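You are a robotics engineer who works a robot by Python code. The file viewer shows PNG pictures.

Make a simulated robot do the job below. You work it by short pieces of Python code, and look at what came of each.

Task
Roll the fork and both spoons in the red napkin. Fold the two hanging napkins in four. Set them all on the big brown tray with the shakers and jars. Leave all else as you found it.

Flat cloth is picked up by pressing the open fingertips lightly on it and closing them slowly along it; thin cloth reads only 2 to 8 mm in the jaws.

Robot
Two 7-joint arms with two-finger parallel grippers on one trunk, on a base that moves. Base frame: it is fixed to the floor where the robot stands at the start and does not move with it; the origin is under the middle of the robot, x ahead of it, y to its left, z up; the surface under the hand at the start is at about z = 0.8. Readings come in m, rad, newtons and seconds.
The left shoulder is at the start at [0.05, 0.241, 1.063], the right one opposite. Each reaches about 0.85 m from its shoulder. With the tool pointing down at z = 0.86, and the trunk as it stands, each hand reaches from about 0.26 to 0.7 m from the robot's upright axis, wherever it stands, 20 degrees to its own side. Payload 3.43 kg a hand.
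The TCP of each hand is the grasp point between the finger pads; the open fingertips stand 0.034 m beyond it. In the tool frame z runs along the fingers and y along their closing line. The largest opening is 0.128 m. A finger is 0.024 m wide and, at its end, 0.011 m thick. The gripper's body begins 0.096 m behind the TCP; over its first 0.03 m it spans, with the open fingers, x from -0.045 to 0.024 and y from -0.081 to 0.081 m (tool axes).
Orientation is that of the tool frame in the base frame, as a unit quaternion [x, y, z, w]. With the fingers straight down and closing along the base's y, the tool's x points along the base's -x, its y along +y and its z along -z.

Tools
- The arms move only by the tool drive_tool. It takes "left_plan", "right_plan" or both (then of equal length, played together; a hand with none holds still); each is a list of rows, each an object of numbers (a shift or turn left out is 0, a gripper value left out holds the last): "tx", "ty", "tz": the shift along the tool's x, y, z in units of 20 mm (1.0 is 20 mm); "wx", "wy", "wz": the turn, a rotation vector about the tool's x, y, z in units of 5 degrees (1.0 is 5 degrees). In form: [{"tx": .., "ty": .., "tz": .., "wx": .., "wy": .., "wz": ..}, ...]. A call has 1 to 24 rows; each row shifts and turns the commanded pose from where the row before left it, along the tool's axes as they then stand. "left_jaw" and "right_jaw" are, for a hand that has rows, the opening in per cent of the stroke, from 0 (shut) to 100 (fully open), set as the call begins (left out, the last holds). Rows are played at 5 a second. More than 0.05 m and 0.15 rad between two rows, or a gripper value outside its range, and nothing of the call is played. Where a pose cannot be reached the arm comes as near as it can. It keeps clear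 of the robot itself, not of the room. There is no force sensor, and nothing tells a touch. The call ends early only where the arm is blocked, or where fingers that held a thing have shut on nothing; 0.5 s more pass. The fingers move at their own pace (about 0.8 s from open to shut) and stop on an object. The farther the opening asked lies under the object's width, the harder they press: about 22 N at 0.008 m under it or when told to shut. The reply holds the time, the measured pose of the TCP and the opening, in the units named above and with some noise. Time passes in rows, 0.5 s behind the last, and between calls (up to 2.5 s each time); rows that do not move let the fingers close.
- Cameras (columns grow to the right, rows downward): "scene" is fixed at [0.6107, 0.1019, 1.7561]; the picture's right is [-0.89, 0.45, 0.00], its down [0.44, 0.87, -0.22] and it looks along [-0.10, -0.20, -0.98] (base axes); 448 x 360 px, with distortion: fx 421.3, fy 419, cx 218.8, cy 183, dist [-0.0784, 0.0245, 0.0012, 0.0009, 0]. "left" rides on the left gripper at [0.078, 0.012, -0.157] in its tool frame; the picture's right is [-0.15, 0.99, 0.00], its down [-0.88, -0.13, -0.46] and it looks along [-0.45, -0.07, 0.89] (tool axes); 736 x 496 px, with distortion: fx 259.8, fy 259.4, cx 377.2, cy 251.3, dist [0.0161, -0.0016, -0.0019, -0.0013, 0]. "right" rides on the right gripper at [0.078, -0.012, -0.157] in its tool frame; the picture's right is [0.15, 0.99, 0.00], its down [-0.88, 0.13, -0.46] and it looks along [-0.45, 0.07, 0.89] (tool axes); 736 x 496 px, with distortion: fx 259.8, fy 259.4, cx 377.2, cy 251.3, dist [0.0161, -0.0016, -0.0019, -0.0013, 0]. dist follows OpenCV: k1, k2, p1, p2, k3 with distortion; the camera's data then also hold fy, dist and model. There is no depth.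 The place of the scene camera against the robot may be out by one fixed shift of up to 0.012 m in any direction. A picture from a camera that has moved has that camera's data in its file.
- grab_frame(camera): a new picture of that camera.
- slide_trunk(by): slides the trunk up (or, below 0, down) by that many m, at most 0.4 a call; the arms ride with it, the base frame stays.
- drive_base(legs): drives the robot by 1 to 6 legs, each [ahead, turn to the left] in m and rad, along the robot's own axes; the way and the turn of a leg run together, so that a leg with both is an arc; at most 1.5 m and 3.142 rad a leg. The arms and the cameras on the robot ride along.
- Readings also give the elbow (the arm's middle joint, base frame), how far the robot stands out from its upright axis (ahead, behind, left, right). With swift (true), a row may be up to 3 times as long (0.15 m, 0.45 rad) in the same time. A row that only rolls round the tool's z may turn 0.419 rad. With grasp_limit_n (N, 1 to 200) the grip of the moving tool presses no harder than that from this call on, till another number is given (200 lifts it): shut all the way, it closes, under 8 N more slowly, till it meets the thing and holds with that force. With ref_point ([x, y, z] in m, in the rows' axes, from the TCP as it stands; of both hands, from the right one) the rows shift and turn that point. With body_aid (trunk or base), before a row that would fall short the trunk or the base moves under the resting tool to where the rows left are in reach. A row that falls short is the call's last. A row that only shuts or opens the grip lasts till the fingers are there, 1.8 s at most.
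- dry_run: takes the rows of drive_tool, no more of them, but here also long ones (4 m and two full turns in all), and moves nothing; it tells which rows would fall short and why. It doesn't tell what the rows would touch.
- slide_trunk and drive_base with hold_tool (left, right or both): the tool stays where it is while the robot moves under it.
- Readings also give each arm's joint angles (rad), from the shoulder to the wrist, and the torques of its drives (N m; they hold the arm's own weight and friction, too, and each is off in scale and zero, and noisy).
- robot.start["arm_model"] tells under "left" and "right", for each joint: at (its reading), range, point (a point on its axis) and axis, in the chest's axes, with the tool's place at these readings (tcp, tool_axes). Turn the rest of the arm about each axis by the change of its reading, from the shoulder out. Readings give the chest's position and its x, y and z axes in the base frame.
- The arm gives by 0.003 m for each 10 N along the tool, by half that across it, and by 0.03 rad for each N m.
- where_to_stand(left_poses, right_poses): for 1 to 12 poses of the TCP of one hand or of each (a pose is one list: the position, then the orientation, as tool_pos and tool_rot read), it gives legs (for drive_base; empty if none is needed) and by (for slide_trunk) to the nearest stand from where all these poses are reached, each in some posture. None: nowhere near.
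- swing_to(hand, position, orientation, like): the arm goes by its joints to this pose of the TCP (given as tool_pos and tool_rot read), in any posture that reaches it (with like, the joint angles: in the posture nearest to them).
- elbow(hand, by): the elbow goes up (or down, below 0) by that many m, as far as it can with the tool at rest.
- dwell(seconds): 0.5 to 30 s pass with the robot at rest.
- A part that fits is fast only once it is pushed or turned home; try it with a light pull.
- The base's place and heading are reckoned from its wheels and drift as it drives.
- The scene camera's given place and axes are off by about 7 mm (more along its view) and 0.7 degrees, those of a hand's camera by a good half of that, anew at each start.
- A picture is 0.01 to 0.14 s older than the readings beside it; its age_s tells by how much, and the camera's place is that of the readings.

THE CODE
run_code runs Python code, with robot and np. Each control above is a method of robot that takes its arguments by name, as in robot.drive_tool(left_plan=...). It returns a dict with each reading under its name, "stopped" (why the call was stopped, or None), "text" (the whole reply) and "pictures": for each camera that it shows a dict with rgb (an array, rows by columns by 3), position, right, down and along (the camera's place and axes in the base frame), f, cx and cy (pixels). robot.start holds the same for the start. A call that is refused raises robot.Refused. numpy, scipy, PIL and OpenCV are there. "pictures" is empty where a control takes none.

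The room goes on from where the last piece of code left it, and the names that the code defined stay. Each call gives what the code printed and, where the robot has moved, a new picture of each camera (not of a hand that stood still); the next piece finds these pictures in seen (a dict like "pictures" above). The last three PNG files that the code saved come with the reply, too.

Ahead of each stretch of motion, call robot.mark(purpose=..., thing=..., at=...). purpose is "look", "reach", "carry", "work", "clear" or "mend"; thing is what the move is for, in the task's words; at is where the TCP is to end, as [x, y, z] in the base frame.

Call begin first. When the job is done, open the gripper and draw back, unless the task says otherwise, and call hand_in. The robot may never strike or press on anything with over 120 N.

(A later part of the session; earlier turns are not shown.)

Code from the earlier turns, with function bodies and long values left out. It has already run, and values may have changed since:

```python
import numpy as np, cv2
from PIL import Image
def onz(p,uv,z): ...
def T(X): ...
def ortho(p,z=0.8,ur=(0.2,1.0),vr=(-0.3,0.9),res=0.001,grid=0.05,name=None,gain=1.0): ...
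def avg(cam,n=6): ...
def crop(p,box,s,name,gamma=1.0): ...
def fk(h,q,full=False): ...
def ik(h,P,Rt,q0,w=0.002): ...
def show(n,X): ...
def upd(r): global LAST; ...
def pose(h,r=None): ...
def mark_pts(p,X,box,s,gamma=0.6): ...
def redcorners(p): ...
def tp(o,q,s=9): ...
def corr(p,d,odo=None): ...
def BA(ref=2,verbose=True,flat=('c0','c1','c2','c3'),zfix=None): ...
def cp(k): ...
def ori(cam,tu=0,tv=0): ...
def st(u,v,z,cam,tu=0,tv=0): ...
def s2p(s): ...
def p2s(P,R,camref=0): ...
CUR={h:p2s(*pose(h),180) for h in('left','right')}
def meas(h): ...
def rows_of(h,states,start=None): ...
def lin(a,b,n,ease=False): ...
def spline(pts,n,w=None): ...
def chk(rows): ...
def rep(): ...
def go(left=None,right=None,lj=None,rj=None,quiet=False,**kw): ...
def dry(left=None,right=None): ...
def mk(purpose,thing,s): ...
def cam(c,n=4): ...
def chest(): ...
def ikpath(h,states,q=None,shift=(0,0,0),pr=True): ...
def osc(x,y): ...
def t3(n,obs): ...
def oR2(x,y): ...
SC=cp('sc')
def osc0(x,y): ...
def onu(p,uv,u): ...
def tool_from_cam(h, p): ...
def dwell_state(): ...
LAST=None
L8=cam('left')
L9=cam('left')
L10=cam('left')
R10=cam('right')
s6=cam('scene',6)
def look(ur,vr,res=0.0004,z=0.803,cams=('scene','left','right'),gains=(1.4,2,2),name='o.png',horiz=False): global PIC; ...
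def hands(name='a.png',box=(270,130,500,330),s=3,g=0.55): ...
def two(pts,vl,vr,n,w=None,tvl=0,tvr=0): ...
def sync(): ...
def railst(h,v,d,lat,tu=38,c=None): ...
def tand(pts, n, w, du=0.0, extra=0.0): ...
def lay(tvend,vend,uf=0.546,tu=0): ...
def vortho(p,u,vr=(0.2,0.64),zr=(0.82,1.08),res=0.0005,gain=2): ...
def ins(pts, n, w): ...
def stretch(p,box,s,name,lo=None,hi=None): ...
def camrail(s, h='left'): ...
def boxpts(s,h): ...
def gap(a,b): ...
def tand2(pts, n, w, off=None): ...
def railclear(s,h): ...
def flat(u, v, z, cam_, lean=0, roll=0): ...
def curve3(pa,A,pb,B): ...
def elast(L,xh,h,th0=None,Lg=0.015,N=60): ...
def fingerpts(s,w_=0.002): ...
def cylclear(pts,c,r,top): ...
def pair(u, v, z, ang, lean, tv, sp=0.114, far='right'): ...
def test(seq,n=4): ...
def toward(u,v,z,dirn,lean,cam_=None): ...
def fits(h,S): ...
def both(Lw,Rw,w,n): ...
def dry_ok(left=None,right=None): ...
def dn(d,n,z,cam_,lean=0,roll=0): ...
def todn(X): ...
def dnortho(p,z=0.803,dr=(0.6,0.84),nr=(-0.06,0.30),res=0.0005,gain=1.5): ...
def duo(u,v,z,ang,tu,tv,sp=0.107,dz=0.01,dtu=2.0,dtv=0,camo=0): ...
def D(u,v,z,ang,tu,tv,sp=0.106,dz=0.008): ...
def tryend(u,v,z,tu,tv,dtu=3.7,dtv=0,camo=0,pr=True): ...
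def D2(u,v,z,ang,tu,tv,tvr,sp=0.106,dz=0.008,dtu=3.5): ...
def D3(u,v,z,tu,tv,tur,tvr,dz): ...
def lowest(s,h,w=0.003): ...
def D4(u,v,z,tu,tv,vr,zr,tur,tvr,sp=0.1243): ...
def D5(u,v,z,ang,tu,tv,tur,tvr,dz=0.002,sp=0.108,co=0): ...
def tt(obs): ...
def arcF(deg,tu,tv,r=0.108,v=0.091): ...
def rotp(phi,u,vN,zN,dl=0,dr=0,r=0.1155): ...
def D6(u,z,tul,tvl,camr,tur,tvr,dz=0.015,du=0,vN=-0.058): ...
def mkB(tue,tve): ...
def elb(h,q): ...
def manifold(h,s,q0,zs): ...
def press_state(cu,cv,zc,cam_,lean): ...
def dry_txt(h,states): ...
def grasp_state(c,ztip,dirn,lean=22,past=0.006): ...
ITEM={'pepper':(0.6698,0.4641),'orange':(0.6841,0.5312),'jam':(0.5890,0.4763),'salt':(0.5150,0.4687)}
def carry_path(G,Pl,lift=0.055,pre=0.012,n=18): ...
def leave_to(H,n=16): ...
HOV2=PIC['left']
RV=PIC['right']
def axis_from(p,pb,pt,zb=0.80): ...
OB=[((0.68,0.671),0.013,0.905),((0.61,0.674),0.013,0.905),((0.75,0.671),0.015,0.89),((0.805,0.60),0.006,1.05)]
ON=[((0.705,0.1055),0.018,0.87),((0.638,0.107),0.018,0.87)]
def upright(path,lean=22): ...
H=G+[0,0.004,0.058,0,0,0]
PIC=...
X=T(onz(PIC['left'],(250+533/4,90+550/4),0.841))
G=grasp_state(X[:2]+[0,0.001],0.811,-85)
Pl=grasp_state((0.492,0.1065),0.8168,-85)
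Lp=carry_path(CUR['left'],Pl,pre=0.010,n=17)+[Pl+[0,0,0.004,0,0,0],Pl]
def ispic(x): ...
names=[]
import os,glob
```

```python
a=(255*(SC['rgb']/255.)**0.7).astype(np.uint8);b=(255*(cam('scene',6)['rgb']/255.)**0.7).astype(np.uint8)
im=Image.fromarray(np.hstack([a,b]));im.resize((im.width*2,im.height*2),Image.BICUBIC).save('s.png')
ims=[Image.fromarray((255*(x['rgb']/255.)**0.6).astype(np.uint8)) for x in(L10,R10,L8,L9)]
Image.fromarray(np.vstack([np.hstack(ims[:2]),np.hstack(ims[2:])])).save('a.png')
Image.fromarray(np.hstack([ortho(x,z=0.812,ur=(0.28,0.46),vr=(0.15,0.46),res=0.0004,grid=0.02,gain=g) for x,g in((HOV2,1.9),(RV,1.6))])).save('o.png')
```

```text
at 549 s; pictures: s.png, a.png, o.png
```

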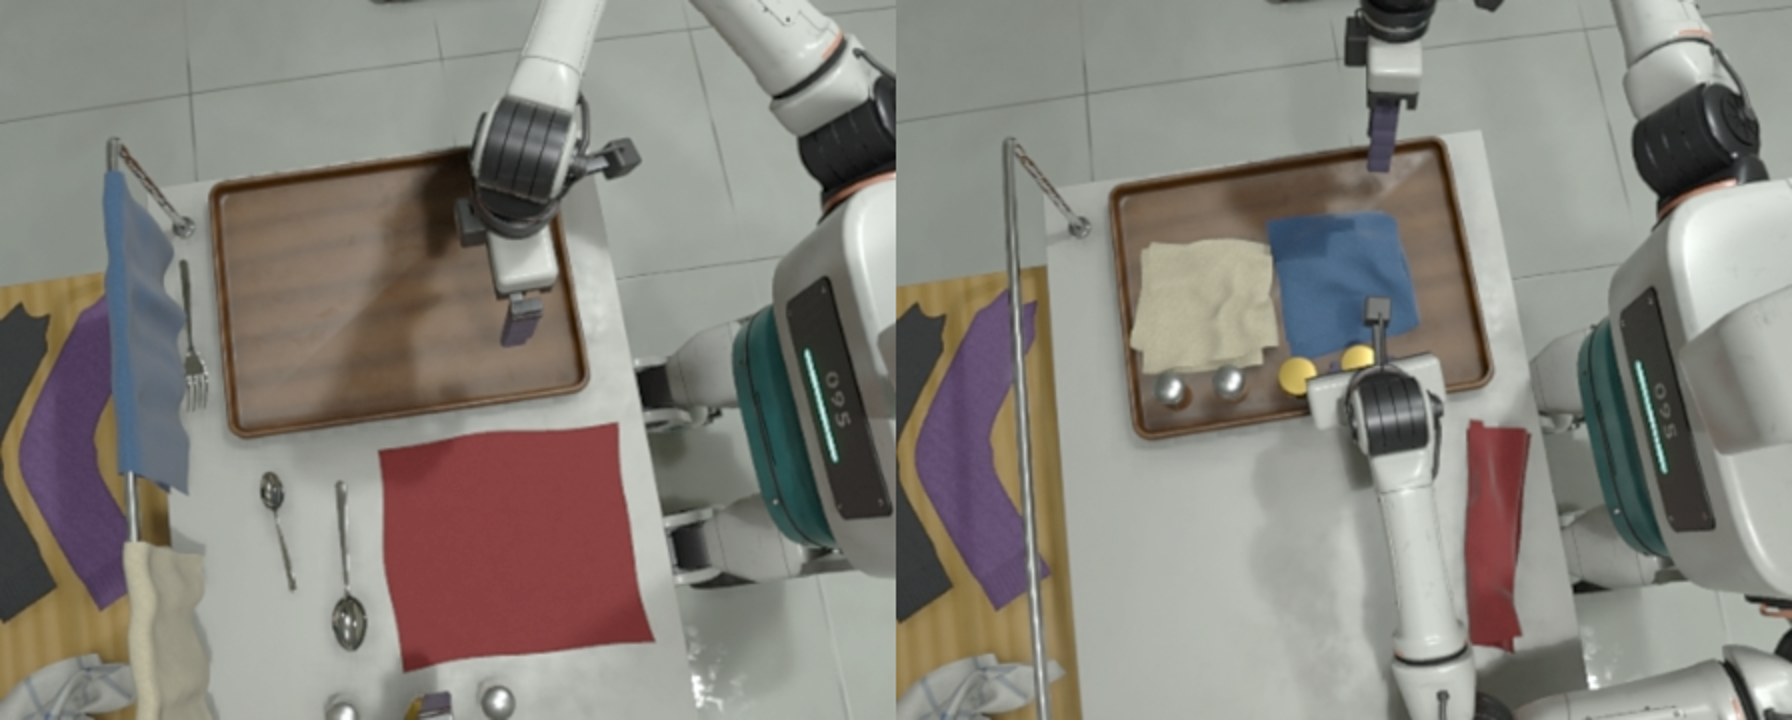

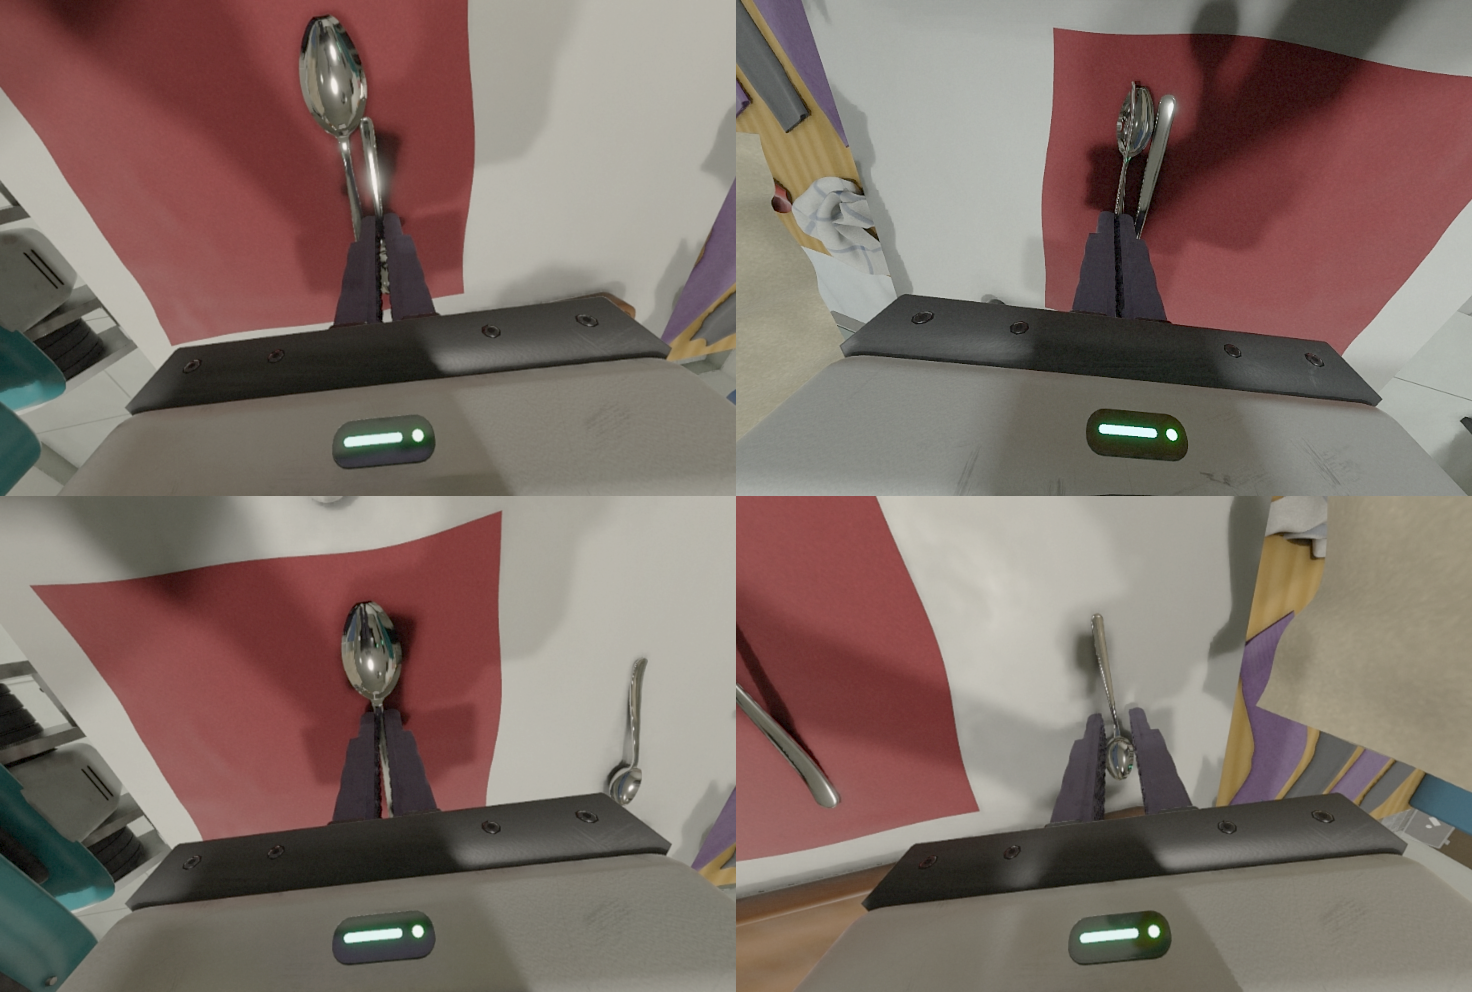

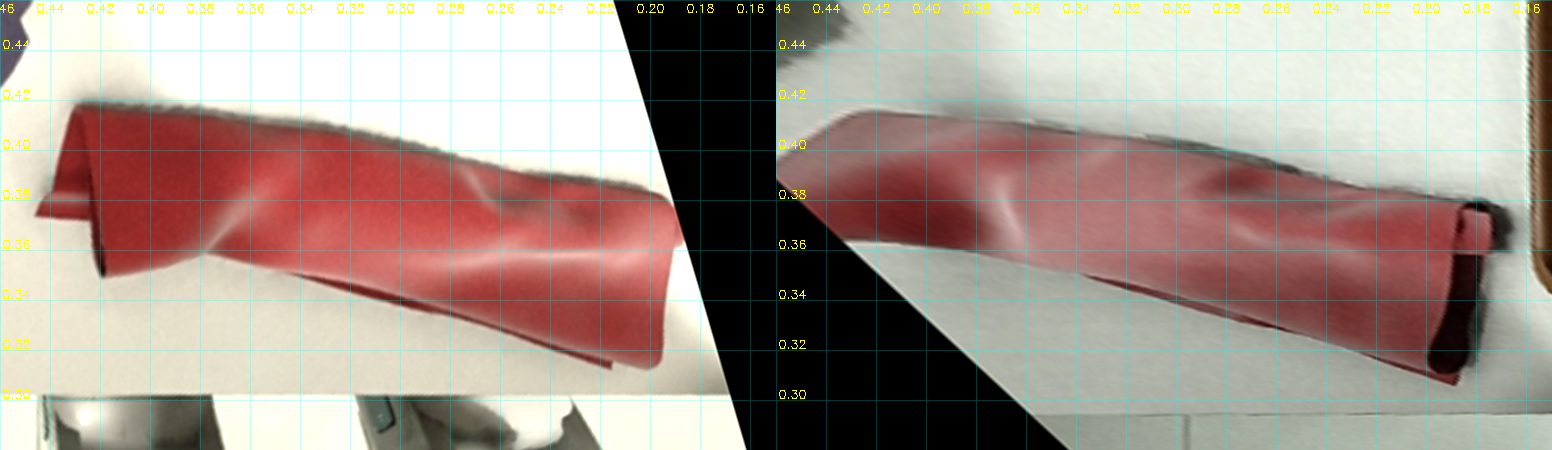

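```python
def rollst(uc,vc,z,psi,d=0.058,ll=22,lr=16,sh=0.0,camL=270):
    a=np.radians(psi);e=np.array([np.sin(a),np.cos(a)])
    L=toward(uc+d*e[0]+sh,vc+d*e[1],z+0.012*np.sin(np.radians(ll)),270-psi,ll,camL-psi)
    R=toward(uc-d*e[0]+sh,vc-d*e[1],z+0.012*np.sin(np.radians(lr)),90-psi,lr,-90-psi)
    return L,R
keys=[(0.37,0.30,0.87,11),(0.37,0.30,0.802,11),(0.365,0.29,0.89,10),(0.34,0.15,0.895,5),(0.295,-0.005,0.88,0),(0.295,-0.005,0.84,0),(0.383,-0.005,0.837,0),(0.383,-0.005,0.809,0)]
for ll,lr in((22,16),(28,16),(16,20)):
  print('gap',gap(*rollst(*keys[1],ll=ll,lr=lr)))
  for sh in(0.04,0.06,0.08,0.10):
    P=[rollst(*k,ll=ll,lr=lr,sh=sh) for k in keys]
    Ls=[CUR['left']+[0,0.03,0.08,0,0,0],(CUR['left']+P[0][0])/2+[0,0,0.06,0,0,0]]+[p[0] for p in P]
    r0=CUR['right'];r1=P[0][1]
    Rs=[r0+(r1-r0)*k+[0,0,0.02,0,0,0] for k in(0.33,0.66)]+[p[1] for p in P]
    t=robot.dry_run(left_plan=rows_of('left',Ls),right_plan=rows_of('right',Rs))['text']
    print(ll,lr,sh,t[:260].replace('\n',' | '))
```

```text
gap 0.09314792511034112
22 16 0.04 right hand would fall short: row 7, 8 (row 7: joint 3, 4 at its end (1 is at the shoulder); short by 0.151 m and 0.087 rad; another posture of the arm reaches the last pose; with body_aid the robot looks for a place from which the rows are in reach)
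22 16 0.06 every row is in reach
22 16 0.08 every row is in reach
22 16 0.1 every row is in reach
gap 0.0934799999578842
28 16 0.04 right hand would fall short: row 7, 8 (row 7: joint 3, 4 at its end (1 is at the shoulder); short by 0.151 m and 0.087 rad; another posture of the arm reaches the last pose; with body_aid the robot looks for a place from which the rows are in reach)
28 16 0.06 every row is in reach
28 16 0.08 every row is in reach
28 16 0.1 every row is in reach
gap 0.09117381971940622
16 20 0.04 right hand would fall short: row 6, 7, 8 (row 6: joint 4 at its end (1 is at the shoulder); short by 0.012 m and 0.0 rad; another posture of the arm reaches the last pose; with body_aid the robot looks for a place from which the rows are in reach)
16 20 0.06 every row is in reach
16 20 0.08 every row is in reach
16 20 0.1 every row is in reach
at 549 s; pictures: scene
```

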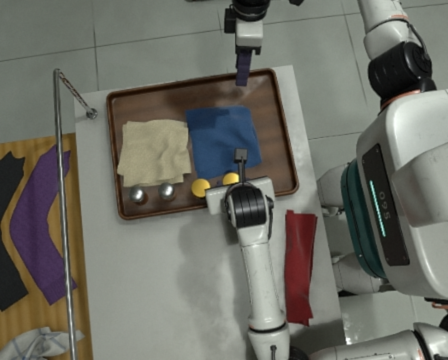

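```python
def rollst(uc,vc,z,psi,d=0.058,ll=22,lr=21,sh=0.0):
    a=np.radians(psi);e=np.array([np.sin(a),np.cos(a)])
    L=toward(uc+d*e[0]+sh,vc+d*e[1],z+0.012*np.sin(np.radians(ll)),270-psi,ll,270-psi)
    R=toward(uc-d*e[0]+sh,vc-d*e[1],z+0.012*np.sin(np.radians(lr)),90-psi,lr,90-psi)
    return L,R
keys=[(0.37,0.30,0.87,11),(0.37,0.30,0.802,11),(0.365,0.29,0.89,10),(0.34,0.15,0.895,5),(0.29,-0.005,0.88,0),(0.29,-0.005,0.84,0),(0.383,-0.005,0.837,0),(0.383,-0.005,0.809,0)]
print('gap',gap(*rollst(*keys[1])))
for sh in(0.07,0.085,0.10):
    P=[rollst(*k,sh=sh) for k in keys]
    Ls=[CUR['left']+[0,0.03,0.08,0,0,0],(CUR['left']+P[0][0])/2+[0,0,0.06,0,0,0]]+[p[0] for p in P]
    r0=CUR['right'];r1=P[0][1]
    Rs=[r0+(r1-r0)*k+[0,0,0.02,0,0,0] for k in(0.33,0.66)]+[p[1] for p in P]
    t=robot.dry_run(left_plan=rows_of('left',Ls),right_plan=rows_of('right',Rs))['text']
    print(sh,t[:260].replace('\n',' | '))
    if sh==0.085:
        for h,X in(('left',Ls),('right',Rs)):
            q=None
            for s in X:
                q=ikpath(h,[s],q=q,pr=False);print(h,s[:3].round(3),q.round(2),elb(h,q).round(3))
```

```text
gap 0.06465366153100667
0.07 every row is in reach
0.085 every row is in reach
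left [0.493 0.131 0.897] [ 1.47  0.18 -1.2   1.77 -1.62  1.55  0.05] [0.458 0.511 1.041]
left [0.479 0.229 0.906] [ 1.43  0.46 -1.09  1.96 -1.47  1.62 -0.15] [0.431 0.597 1.031]
left [0.466 0.357 0.874] [ 1.27  0.88 -1.    2.1  -1.35  1.64 -0.56] [0.35  0.7   1.011]
left [0.466 0.357 0.806] [ 1.13  0.91 -1.07  2.12 -1.5   1.52 -0.63] [0.333 0.706 0.985]
left [0.46  0.347 0.894] [ 1.32  0.85 -0.99  2.11 -1.32  1.66 -0.48] [0.359 0.694 1.021]
left [0.43  0.208 0.899] [ 1.43  0.42 -1.13  2.1  -1.48  1.59 -0.01] [0.437 0.585 1.032]
left [0.375 0.053 0.884] [ 1.5  -0.09 -1.29  1.88 -1.69  1.51  0.35] [0.459 0.429 1.046]
left [0.375 0.053 0.844] [ 1.43 -0.07 -1.37  1.91 -1.77  1.45  0.35] [0.458 0.434 1.024]
left [0.468 0.053 0.841] [ 1.42 -0.03 -1.34  1.64 -1.72  1.43  0.04] [0.459 0.447 1.023]
left [0.468 0.053 0.813] [ 1.38 -0.02 -1.39  1.64 -1.76  1.39  0.03] [0.456 0.449 1.008]
right [0.441 0.003 0.928] [ 2.13  1.33 -1.68  2.29 -1.11  1.52 -1.43] [ 0.252 -0.31   1.11 ]
right [0.443 0.121 0.912] [ 2.1   0.96 -1.74  2.31 -1.17  1.24 -0.58] [ 0.34  -0.253  1.16 ]
right [0.444 0.243 0.874] [ 2.04  0.52 -1.81  2.19 -1.32  0.99  0.25] [ 0.418 -0.147  1.186]
right [0.444 0.243 0.806] [ 1.92  0.49 -1.93  2.21 -1.56  0.89  0.35] [ 0.436 -0.137  1.154]
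right [0.44  0.233 0.894] [ 2.05  0.57 -1.75  2.2  -1.27  1.06  0.21] [ 0.411 -0.16   1.185]
right [0.42  0.092 0.899] [ 2.07  1.13 -1.74  2.38 -1.14  1.26 -0.23] [ 0.304 -0.284  1.131]
right [ 0.375 -0.063  0.884] [ 2.07  1.76 -1.71  2.37 -1.09  1.63 -0.84] [ 0.141 -0.325  1.043]
right [ 0.375 -0.063  0.844] [ 2.    1.8  -1.81  2.4  -1.21  1.53 -0.89] [ 0.129 -0.323  1.038]
right [ 0.468 -0.063  0.841] [ 1.94  1.49 -1.85  2.1  -1.21  1.41 -0.95] [ 0.215 -0.322  1.074]
right [ 0.468 -0.063  0.813] [ 1.89  1.5  -1.89  2.11 -1.25  1.34 -0.97] [ 0.215 -0.322  1.071]
0.1 every row is in reach
at 549 s; pictures: scene
```

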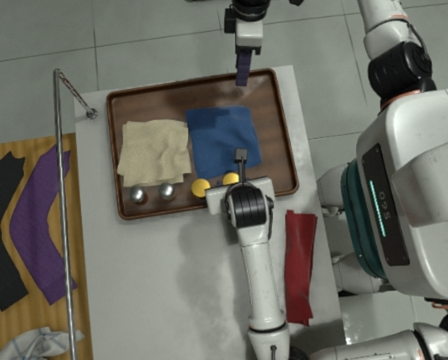

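```python
HL,HR=rollst(0.370,0.302,0.872,11,sh=0.085)
s0=CUR['left'];r0=CUR['right']
Lw=[s0+[-0.001,0.011,0.028,0,0,0],s0+[-0.004,0.05,0.066,0,0,0],(s0+HL)/2+[0,0.035,0.047,0,0,0],HL]
Rw=[r0+(HR-r0)*0.03,r0+(HR-r0)*0.17+[0,0,0.004,0,0,0],r0+(HR-r0)*0.62+[0,0,0.012,0,0,0],HR]
Lp,Rp=both(Lw,Rw,[1,1.2,2.6,2.8],18)
ON.append(((0.492,0.105),0.021,0.847))
print(len(Lp),min(gap(a,b) for a,b in zip(Lp,Rp)),[round(min(cylclear(fingerpts(s,0.054),*o) for s in Lp),4) for o in ON],[round(min(cylclear(fingerpts(s,0.085),*o) for s in Rp),4) for o in ON])
if dry_ok(left=Lp,right=Rp):
    mk('clear','red jam jar',Lp[3])
    go(left=[CUR['left']],lj=53,quiet=True)
    k=int(len(Lp)*0.28)
    go(left=Lp[:k],right=Rp[:k],quiet=True)
    mk('reach','rolled red napkin',rollst(0.37,0.302,0.802,11)[0])
    go(left=Lp[k:],right=Rp[k:],lj=80,rj=86)
    r=upd(robot.drive_base(legs=[[-0.085,0]]));sync();rep()
    print(LAST['robot x, y, heading'],T(np.array(LAST['left_elbow'])),T(np.array(LAST['right_elbow'])))
    look((0.28,0.47),(0.10,0.46),res=0.0005,z=0.808,horiz=True,name='o.png')
```

```text
18 0.0646536615310066 [0.1477, 0.0811, 0.0115, 0.0169] [0.1961, 0.1317, 0.0805, 0.0624]
every row is in reach
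left at [0.4669 0.3581 0.8777] [259.2  -3.9 -21.6] err mm [ 0.8 -0.8  1.2] [ 0.2  0.3 -0. ] w 0.0798 q [1.281, 0.881, -0.995, 2.098, -1.346, 1.641, -0.559]
right at [0.4443 0.245  0.8765] [78.9  3.8 20.6] err mm [ 0.4 -0.   0.2] [-0.1 -0.2 -0. ] w 0.0858 q [2.084, 0.508, -1.841, 2.182, -1.286, 0.963, 0.241]
left at [0.3835 0.3554 0.8781] [259.2  -3.8 -21.5] err mm [0. 0. 0.] [0. 0. 0.] w 0.0798 q [1.283, 0.88, -0.997, 2.1, -1.346, 1.642, -0.555]
right at [0.3613 0.2428 0.8767] [79.   3.9 20.7] err mm [0. 0. 0.] [0. 0. 0.] w 0.0858 q [2.084, 0.51, -1.841, 2.182, -1.288, 0.962, 0.239]
[0.095, 0.2023, -0.303] [0.26714622 0.69852552 1.014     ] [ 0.33208192 -0.14519503  1.196     ]
at 555 s; pictures: scene, right, left
```

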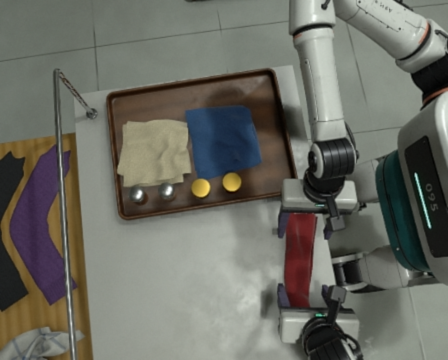

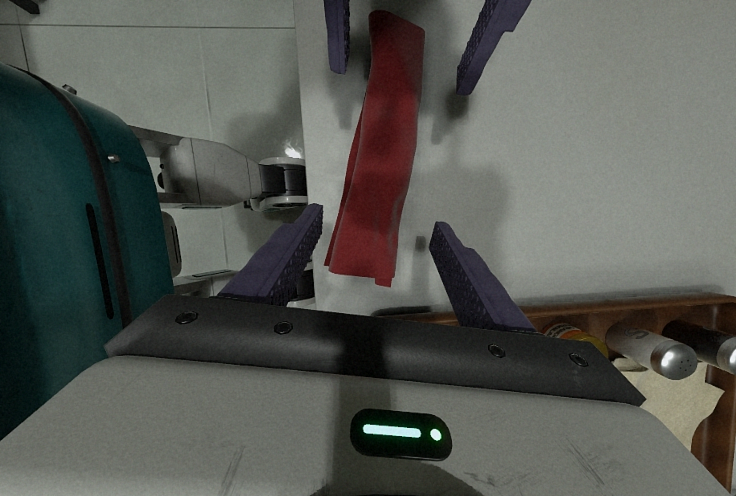

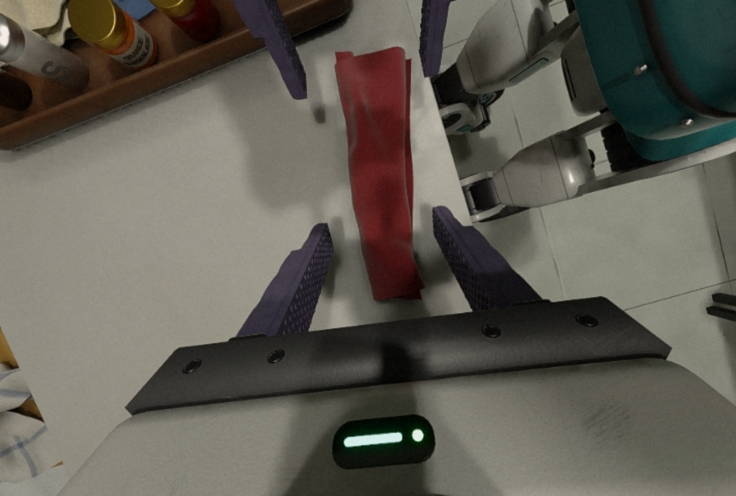

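```python
look((0.28,0.45),(0.12,0.46),res=0.0003,z=0.806,cams=('left','right'),gains=(2.2,2.4),name='o2.png')
p=cam('scene',6);Image.fromarray(ortho(p,z=0.806,ur=(0.28,0.45),vr=(0.12,0.46),res=0.0003,grid=0.02,gain=1.5)).save('s2.png')
a=(255*(PIC['left']['rgb']/255.)**0.55).astype(np.uint8)[30:320,300:460];b=(255*(PIC['right']['rgb']/255.)**0.5).astype(np.uint8)[5:295,300:460]
im=Image.fromarray(np.hstack([a,b]));im.resize((im.width*4,im.height*4),Image.BICUBIC).save('a2.png')
```

```text
at 555 s; pictures: o2.png, s2.png, a2.png
```

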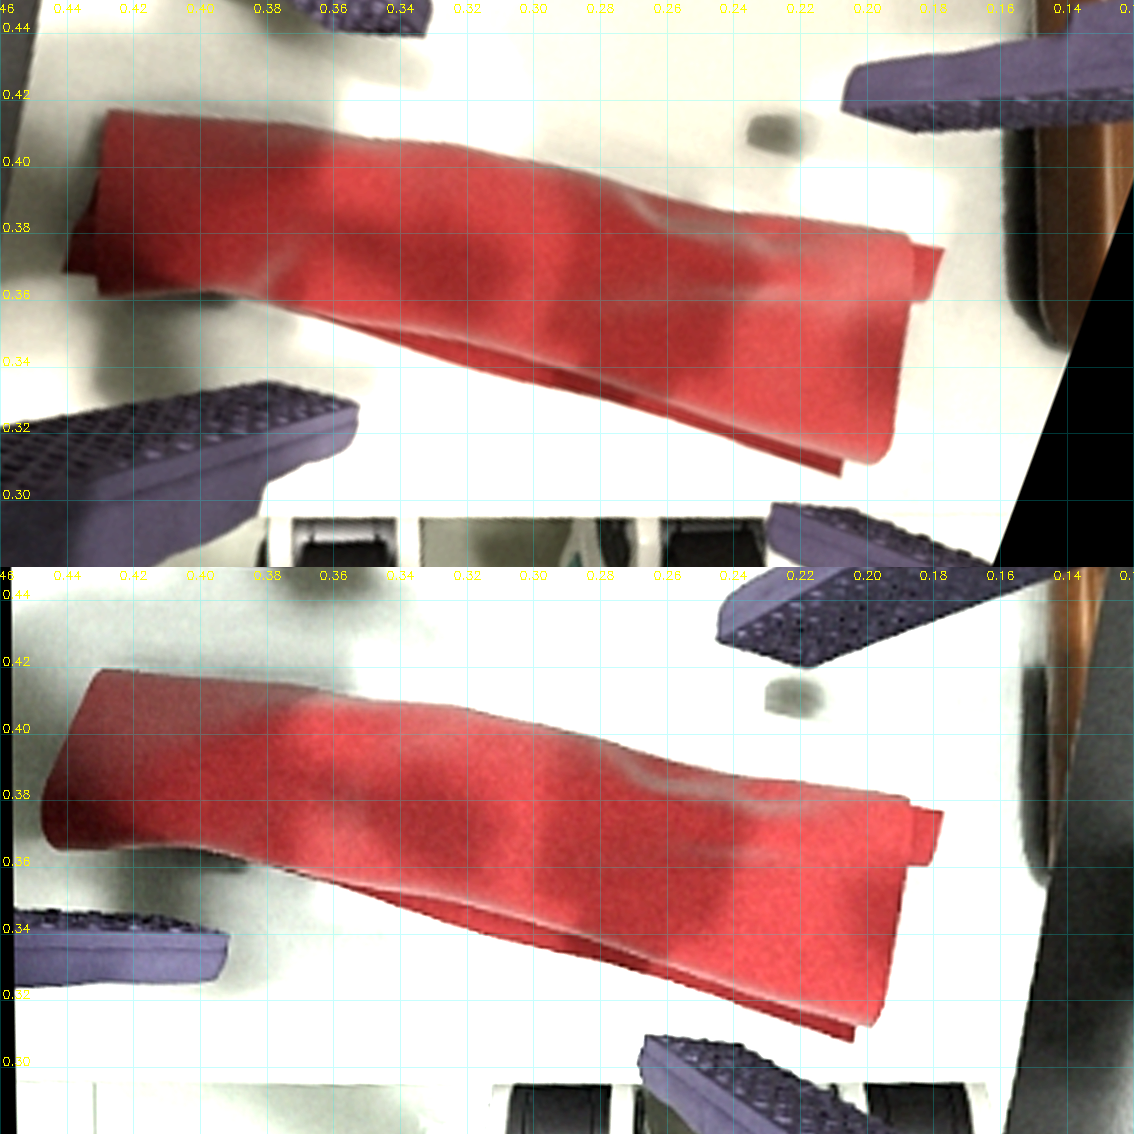

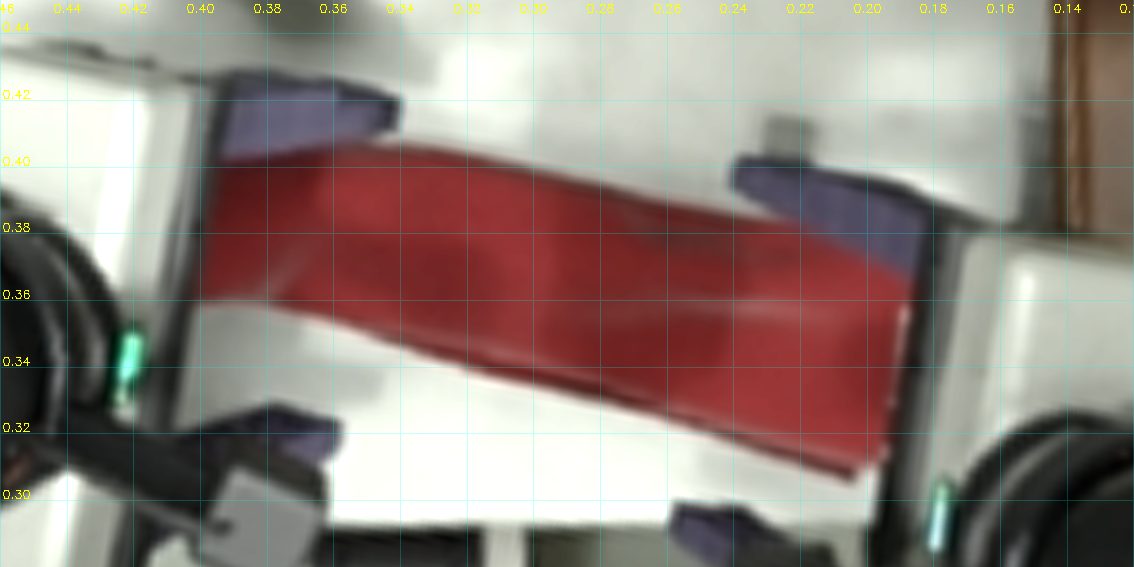

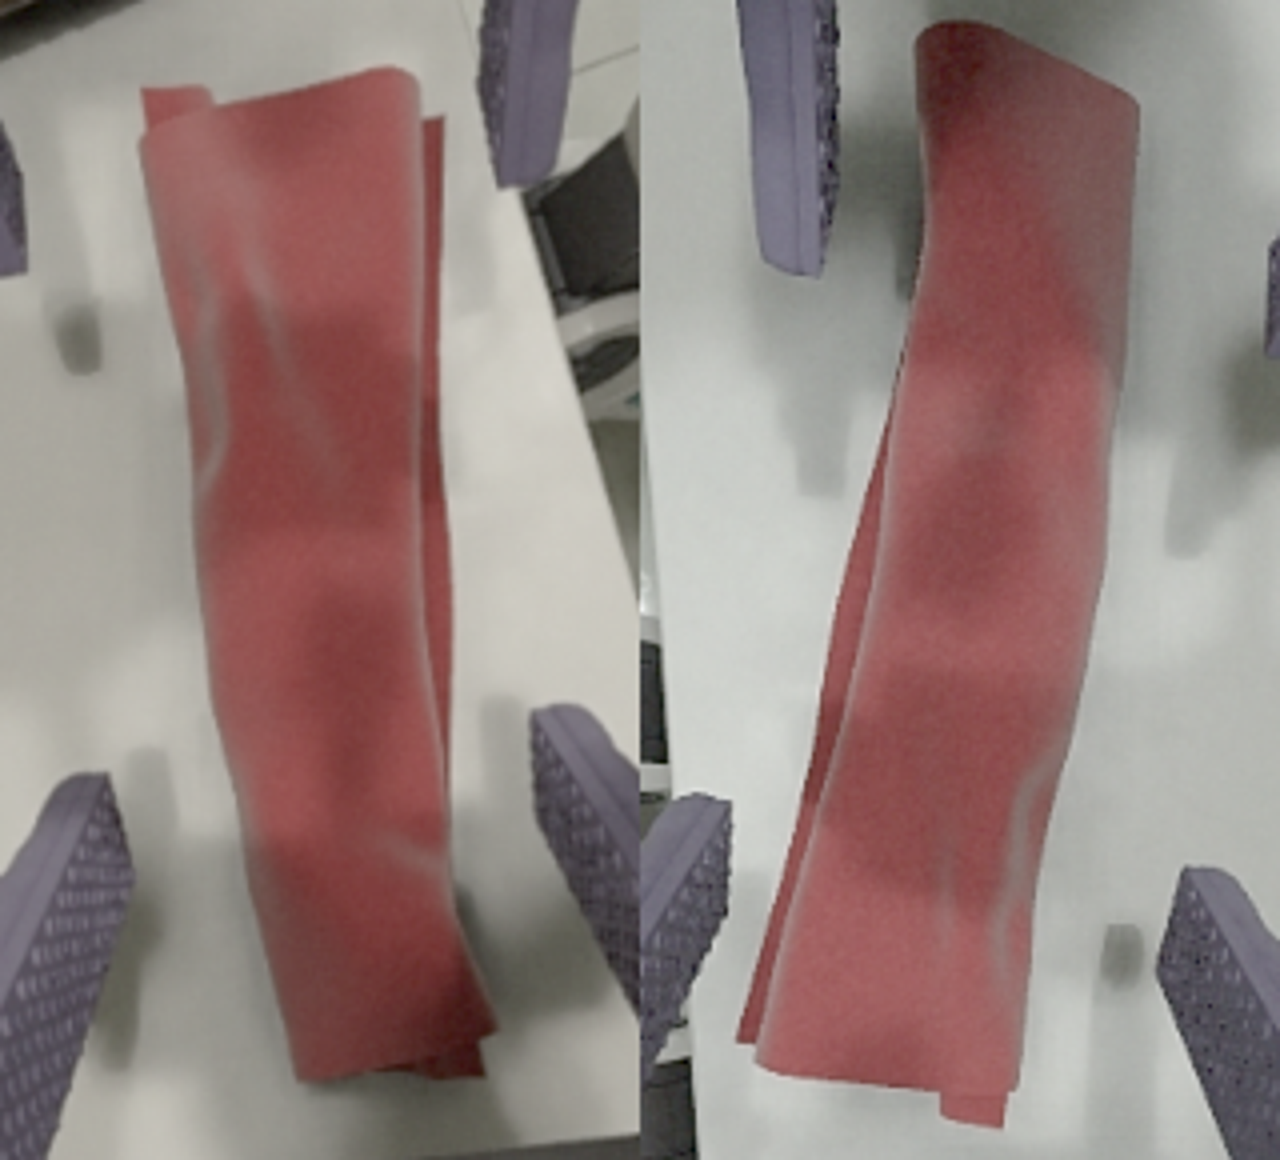

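```python
ims=[ortho(x,z=0.806,ur=(0.44,0.60),vr=(0.15,0.48),res=0.0003,grid=0.02,gain=g) for x,g in((L10,1.8),(R10,2.2))]
Image.fromarray(np.vstack(ims)).save('o2.png')
Image.fromarray(ortho(s6,z=0.806,ur=(0.30,0.62),vr=(0.15,0.48),res=0.0005,grid=0.02,gain=1.5)).save('s2.png')
Lc,Rc_=PIC['left'],PIC['right']
# heights along the roll's top
for a,b in(((300+400/4,30+68/4),(300+(765-640)/4,5+1062/4)),((300+497/4,30+1030/4),(300+(960-640)/4,5+22/4)),((300+143/4,30+88/4),(300+(1003-640)/4,5+1128/4)),((300+443/4,30+116/4),(300+(738-640)/4,5+1040/4))):
    print(tt([(Lc,a),(Rc_,b)]))
```

```text
(array([0.3156, 0.1994, 0.8139]), [0.0003, 0.0003])
(array([0.3682, 0.4181, 0.848 ]), [0.0046, 0.0046])
(array([0.376, 0.177, 0.806]), [0.0015, 0.0015])
(array([0.3056, 0.203 , 0.7963]), [0.0012, 0.0012])
at 555 s; pictures: o2.png, s2.png
```

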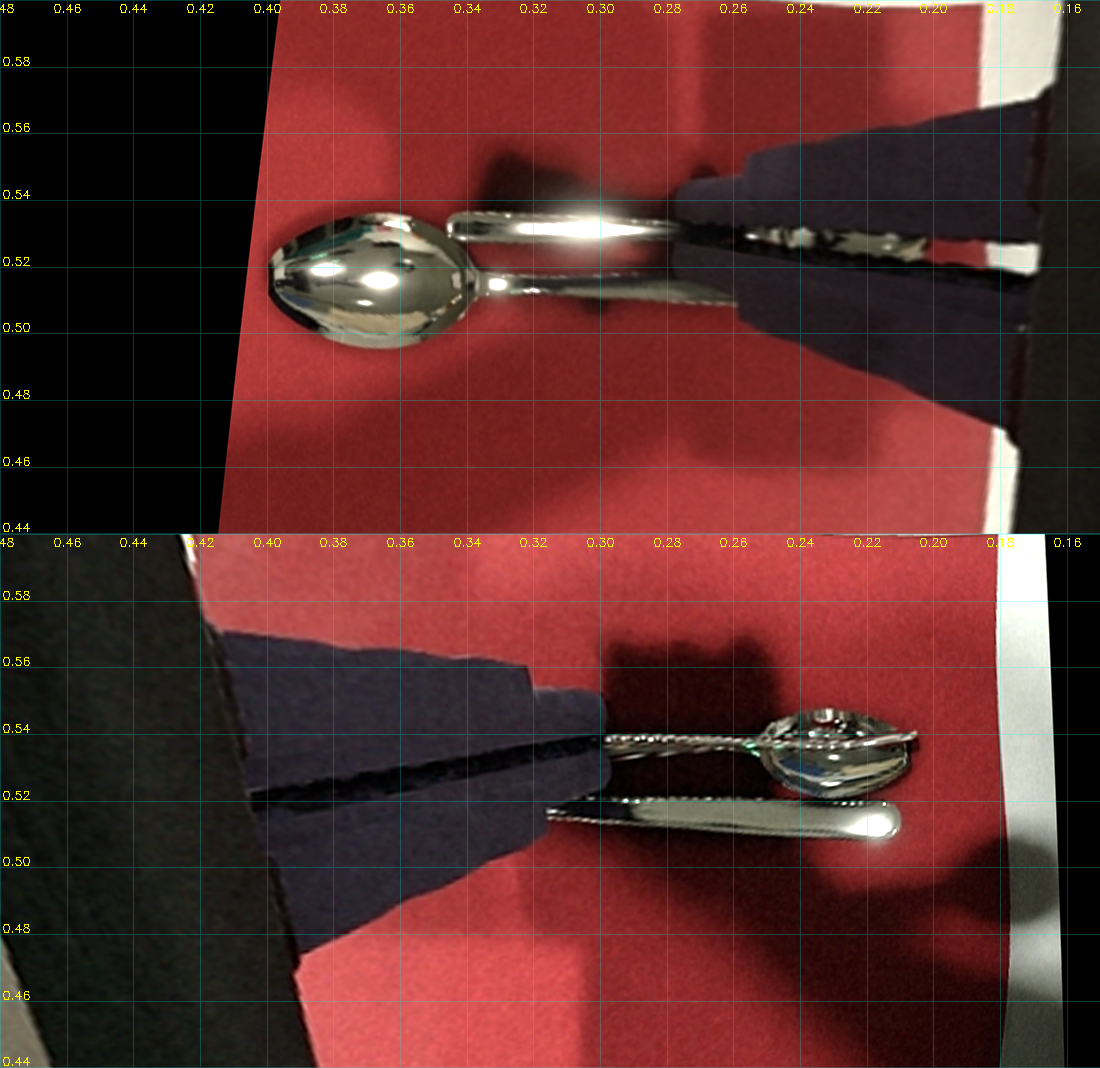

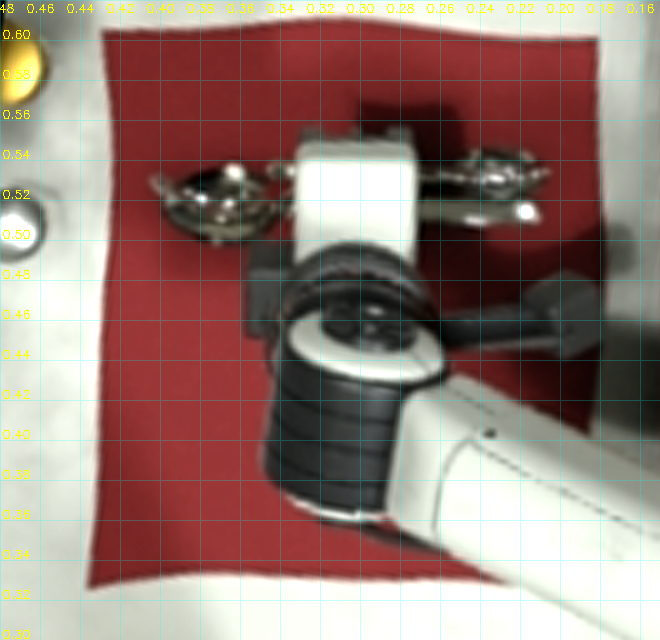

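```python
def rs(h,u,v,z,psi,lean):
    d=(270 if h=='left' else 90)-psi
    return toward(u,v,z+0.012*np.sin(np.radians(lean)),d,lean,d)
LL,LR=17,16
GL=rs('left',0.385,0.367,0.8028,9,LL);GR=rs('right',0.354,0.240,0.8040,9,LR)
print(gap(GL,GR),lowest(GL,'left',0.08),lowest(GR,'right',0.086))
Lp=lin(CUR['left'],GL,6,ease=True);Rp=lin(CUR['right'],GR,6,ease=True)
def rollst(uc,vc,z,psi,d=0.066):
    a=np.radians(psi);e=np.array([np.sin(a),np.cos(a)])
    return rs('left',uc+d*e[0],vc+d*e[1],z-0.0012,psi+1,LL),rs('right',uc-d*e[0],vc-d*e[1],z,psi+1,LR)
keys=[(0.375,0.29,0.895,8),(0.34,0.15,0.895,4),(0.29,-0.005,0.88,0),(0.29,-0.005,0.84,0),(0.383,-0.005,0.837,0),(0.383,-0.005,0.809,0)]
P=[rollst(*k) for k in keys]
if dry_ok(left=Lp+[p[0] for p in P],right=Rp+[p[1] for p in P]):
    mk('reach','rolled red napkin',GL)
    go(left=Lp,right=Rp,lj=76)
    print(T(np.array(LAST['left_elbow'])))
    hands('a.png',box=(270,20,490,340),s=3)
```

```text
0.04451094597267307 (np.float64(0.8027772144923118), np.float64(0.8027662453121263)) (np.float64(0.8039809954228816), np.float64(0.8039701292869056))
every row is in reach
left at [0.3845 0.3668 0.806 ] [261.   -2.7 -17. ] err mm [-0.5 -0.2 -0.3] [-0.  -0.1 -0.2] w 0.0758 q [1.166, 0.897, -1.096, 2.135, -1.538, 1.578, -0.565]
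right at [0.3542 0.2401 0.8076] [80.7  2.5 16. ] err mm [0.2 0.1 0.3] [-0.3  0.   0.1] w 0.0858 q [1.986, 0.403, -1.951, 2.173, -1.45, 0.922, 0.314]
[0.25575044 0.70100265 0.99      ]
at 557 s; pictures: scene, right, left, a.png
```

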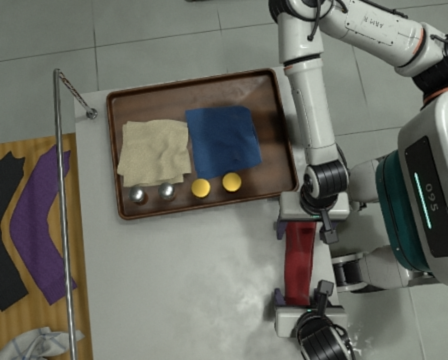

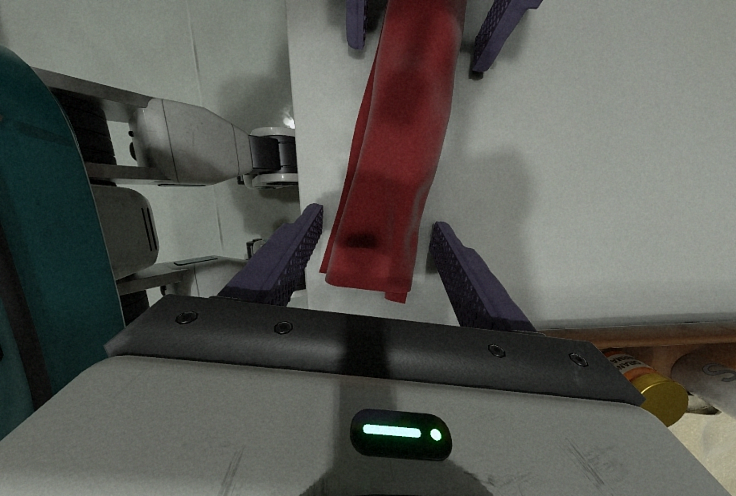

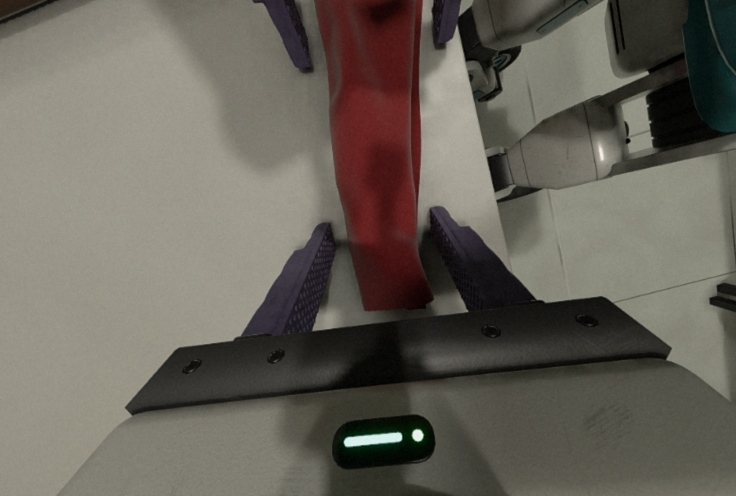

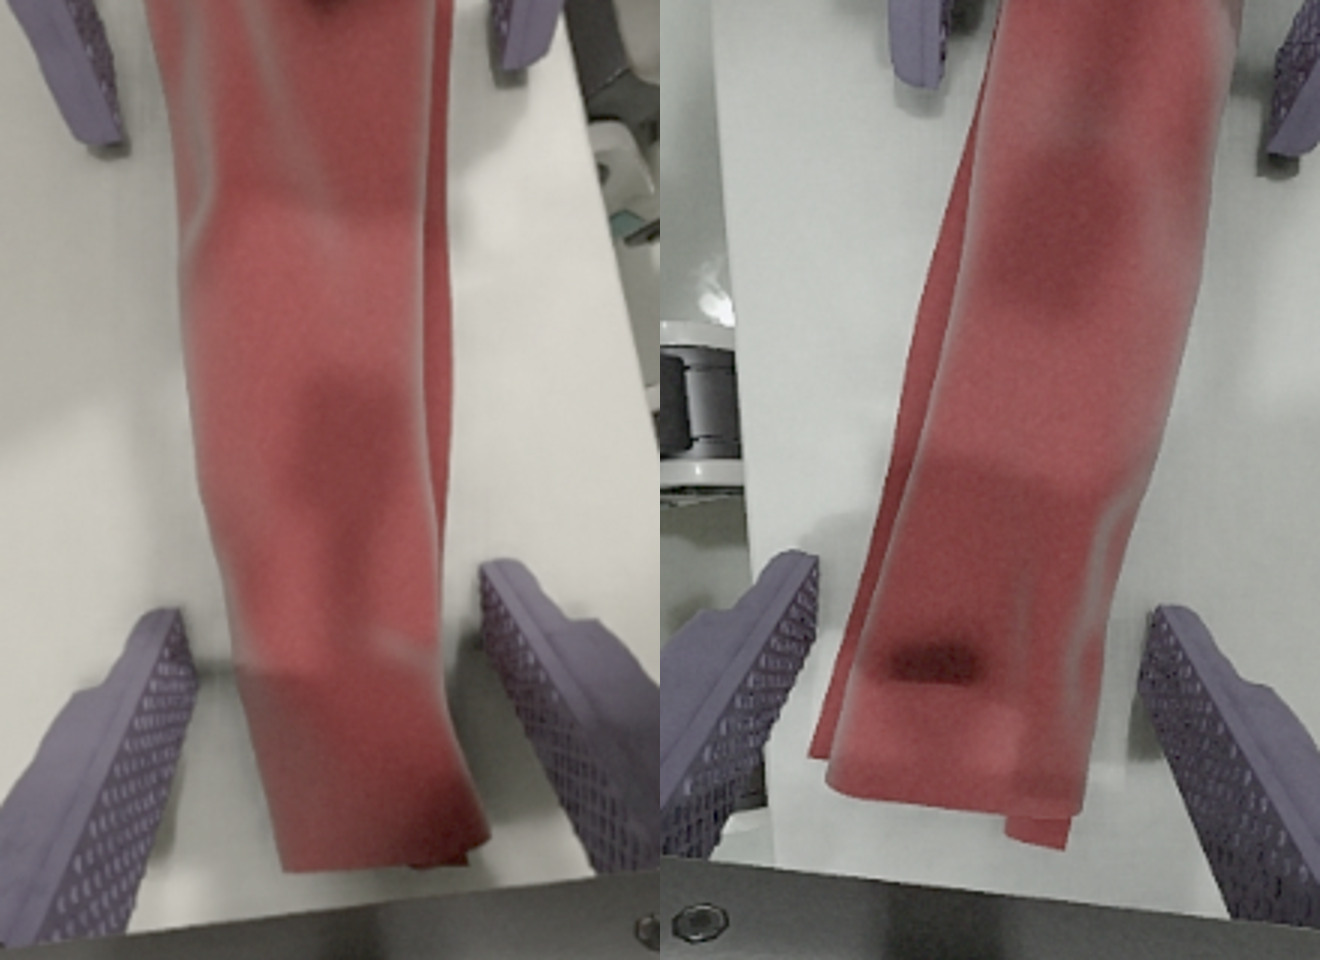

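```python
GL2=rs('left',0.386,0.367,0.8033,9,LL);GR2=rs('right',0.364,0.2385,0.8035,9,LR)
go(left=lin(CUR['left'],GL2,4),right=lin(CUR['right'],GR2,4),lj=54,rj=54,grasp_limit_n=7.5)
hands('a.png',box=(270,20,490,340),s=3)
```

```text
left at [0.3852 0.3668 0.8068] [260.9  -2.7 -16.9] err mm [-0.8 -0.2 -0. ] [-0.1 -0.  -0.1] w 0.0607 q [1.169, 0.895, -1.094, 2.133, -1.538, 1.581, -0.565]
right at [0.3639 0.2385 0.8066] [80.8  2.5 15.9] err mm [-0.1  0.  -0.2] [-0.2 -0.   0.1] w 0.0709 q [1.974, 0.412, -1.953, 2.143, -1.438, 0.929, 0.271]
at 560 s; pictures: scene, right, left, a.png
```

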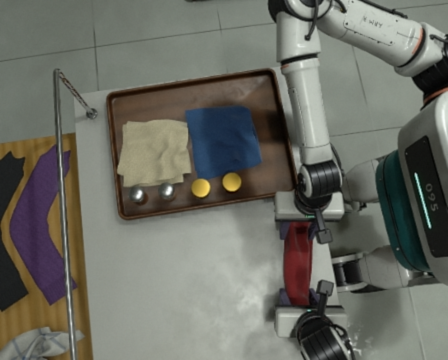

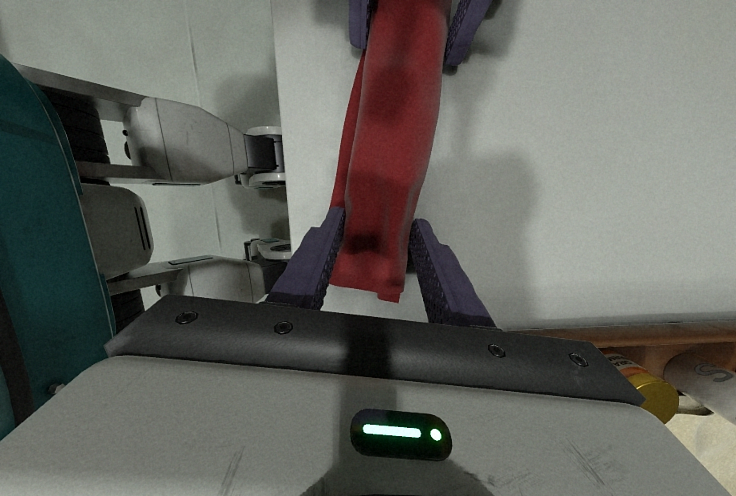

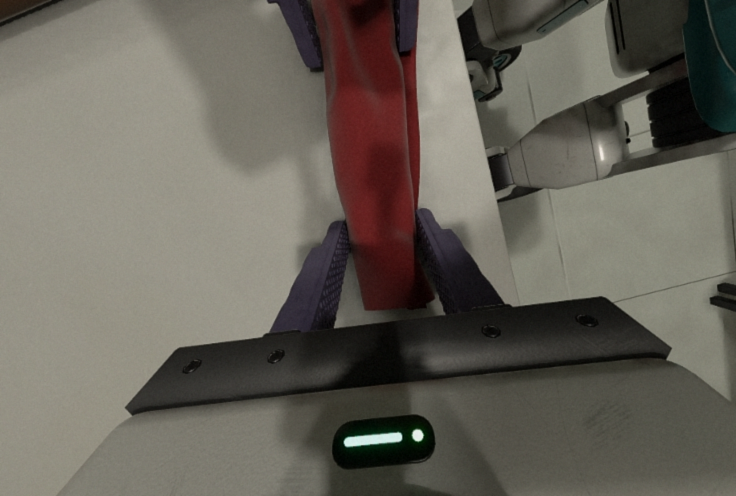

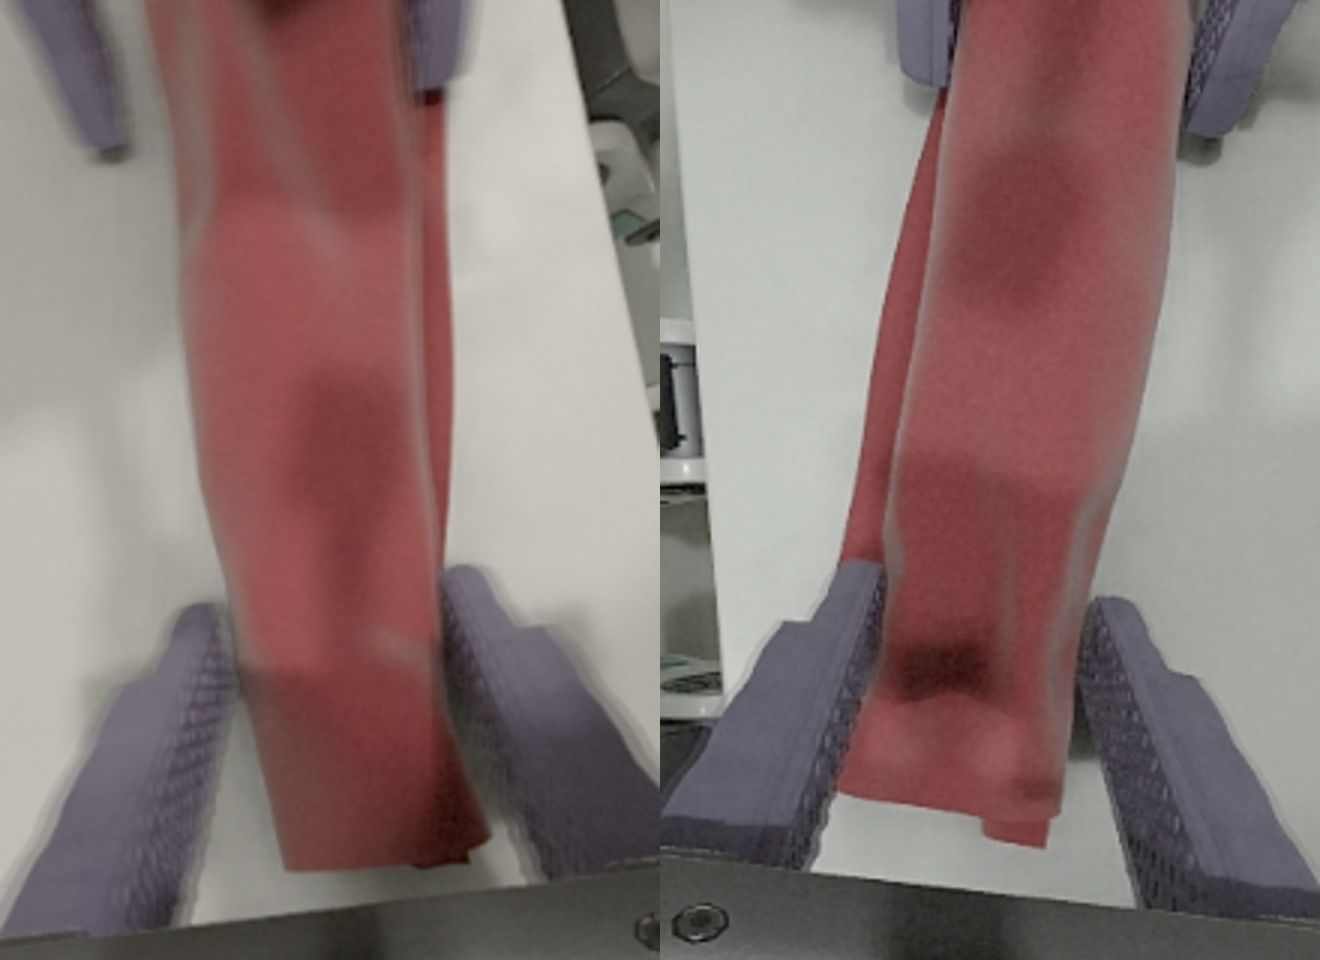

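```python
GR3=rs('right',0.369,0.238,0.8035,9,LR)
go(left=[CUR['left']]*9,right=lin(CUR['right'],GR3,5)+[GR3]*4,lj=0,rj=0,grasp_limit_n=7.5)
go(left=[CUR['left']],right=[CUR['right']],lj=0,rj=0,grasp_limit_n=10)
hands('a.png',box=(270,20,490,340),s=3)
```

```text
left at [0.386  0.3665 0.8079] [261.4  -2.6 -16.7] err mm [ 0.  -0.5  1.1] [0.4 0.  0.1] w 0.0242 q [1.171, 0.892, -1.096, 2.129, -1.539, 1.583, -0.559]
right at [0.3675 0.2379 0.8072] [81.   2.3 15.8] err mm [-1.5 -0.1  0.4] [ 0.  -0.2 -0. ] w 0.0142 q [1.977, 0.412, -1.96, 2.129, -1.424, 0.925, 0.244]
left at [0.3861 0.3666 0.8081] [261.7  -2.6 -17.1] err mm [ 0.1 -0.4  1.3] [ 0.7  0.1 -0.3] w 0.0206 q [1.168, 0.895, -1.093, 2.131, -1.538, 1.578, -0.555]
right at [0.368  0.2379 0.8073] [81.2  2.5 16.1] err mm [-1.  -0.1  0.4] [0.2 0.  0.2] w 0.0119 q [1.977, 0.414, -1.962, 2.133, -1.431, 0.923, 0.248]
at 566 s; pictures: scene, right, left, a.png
```

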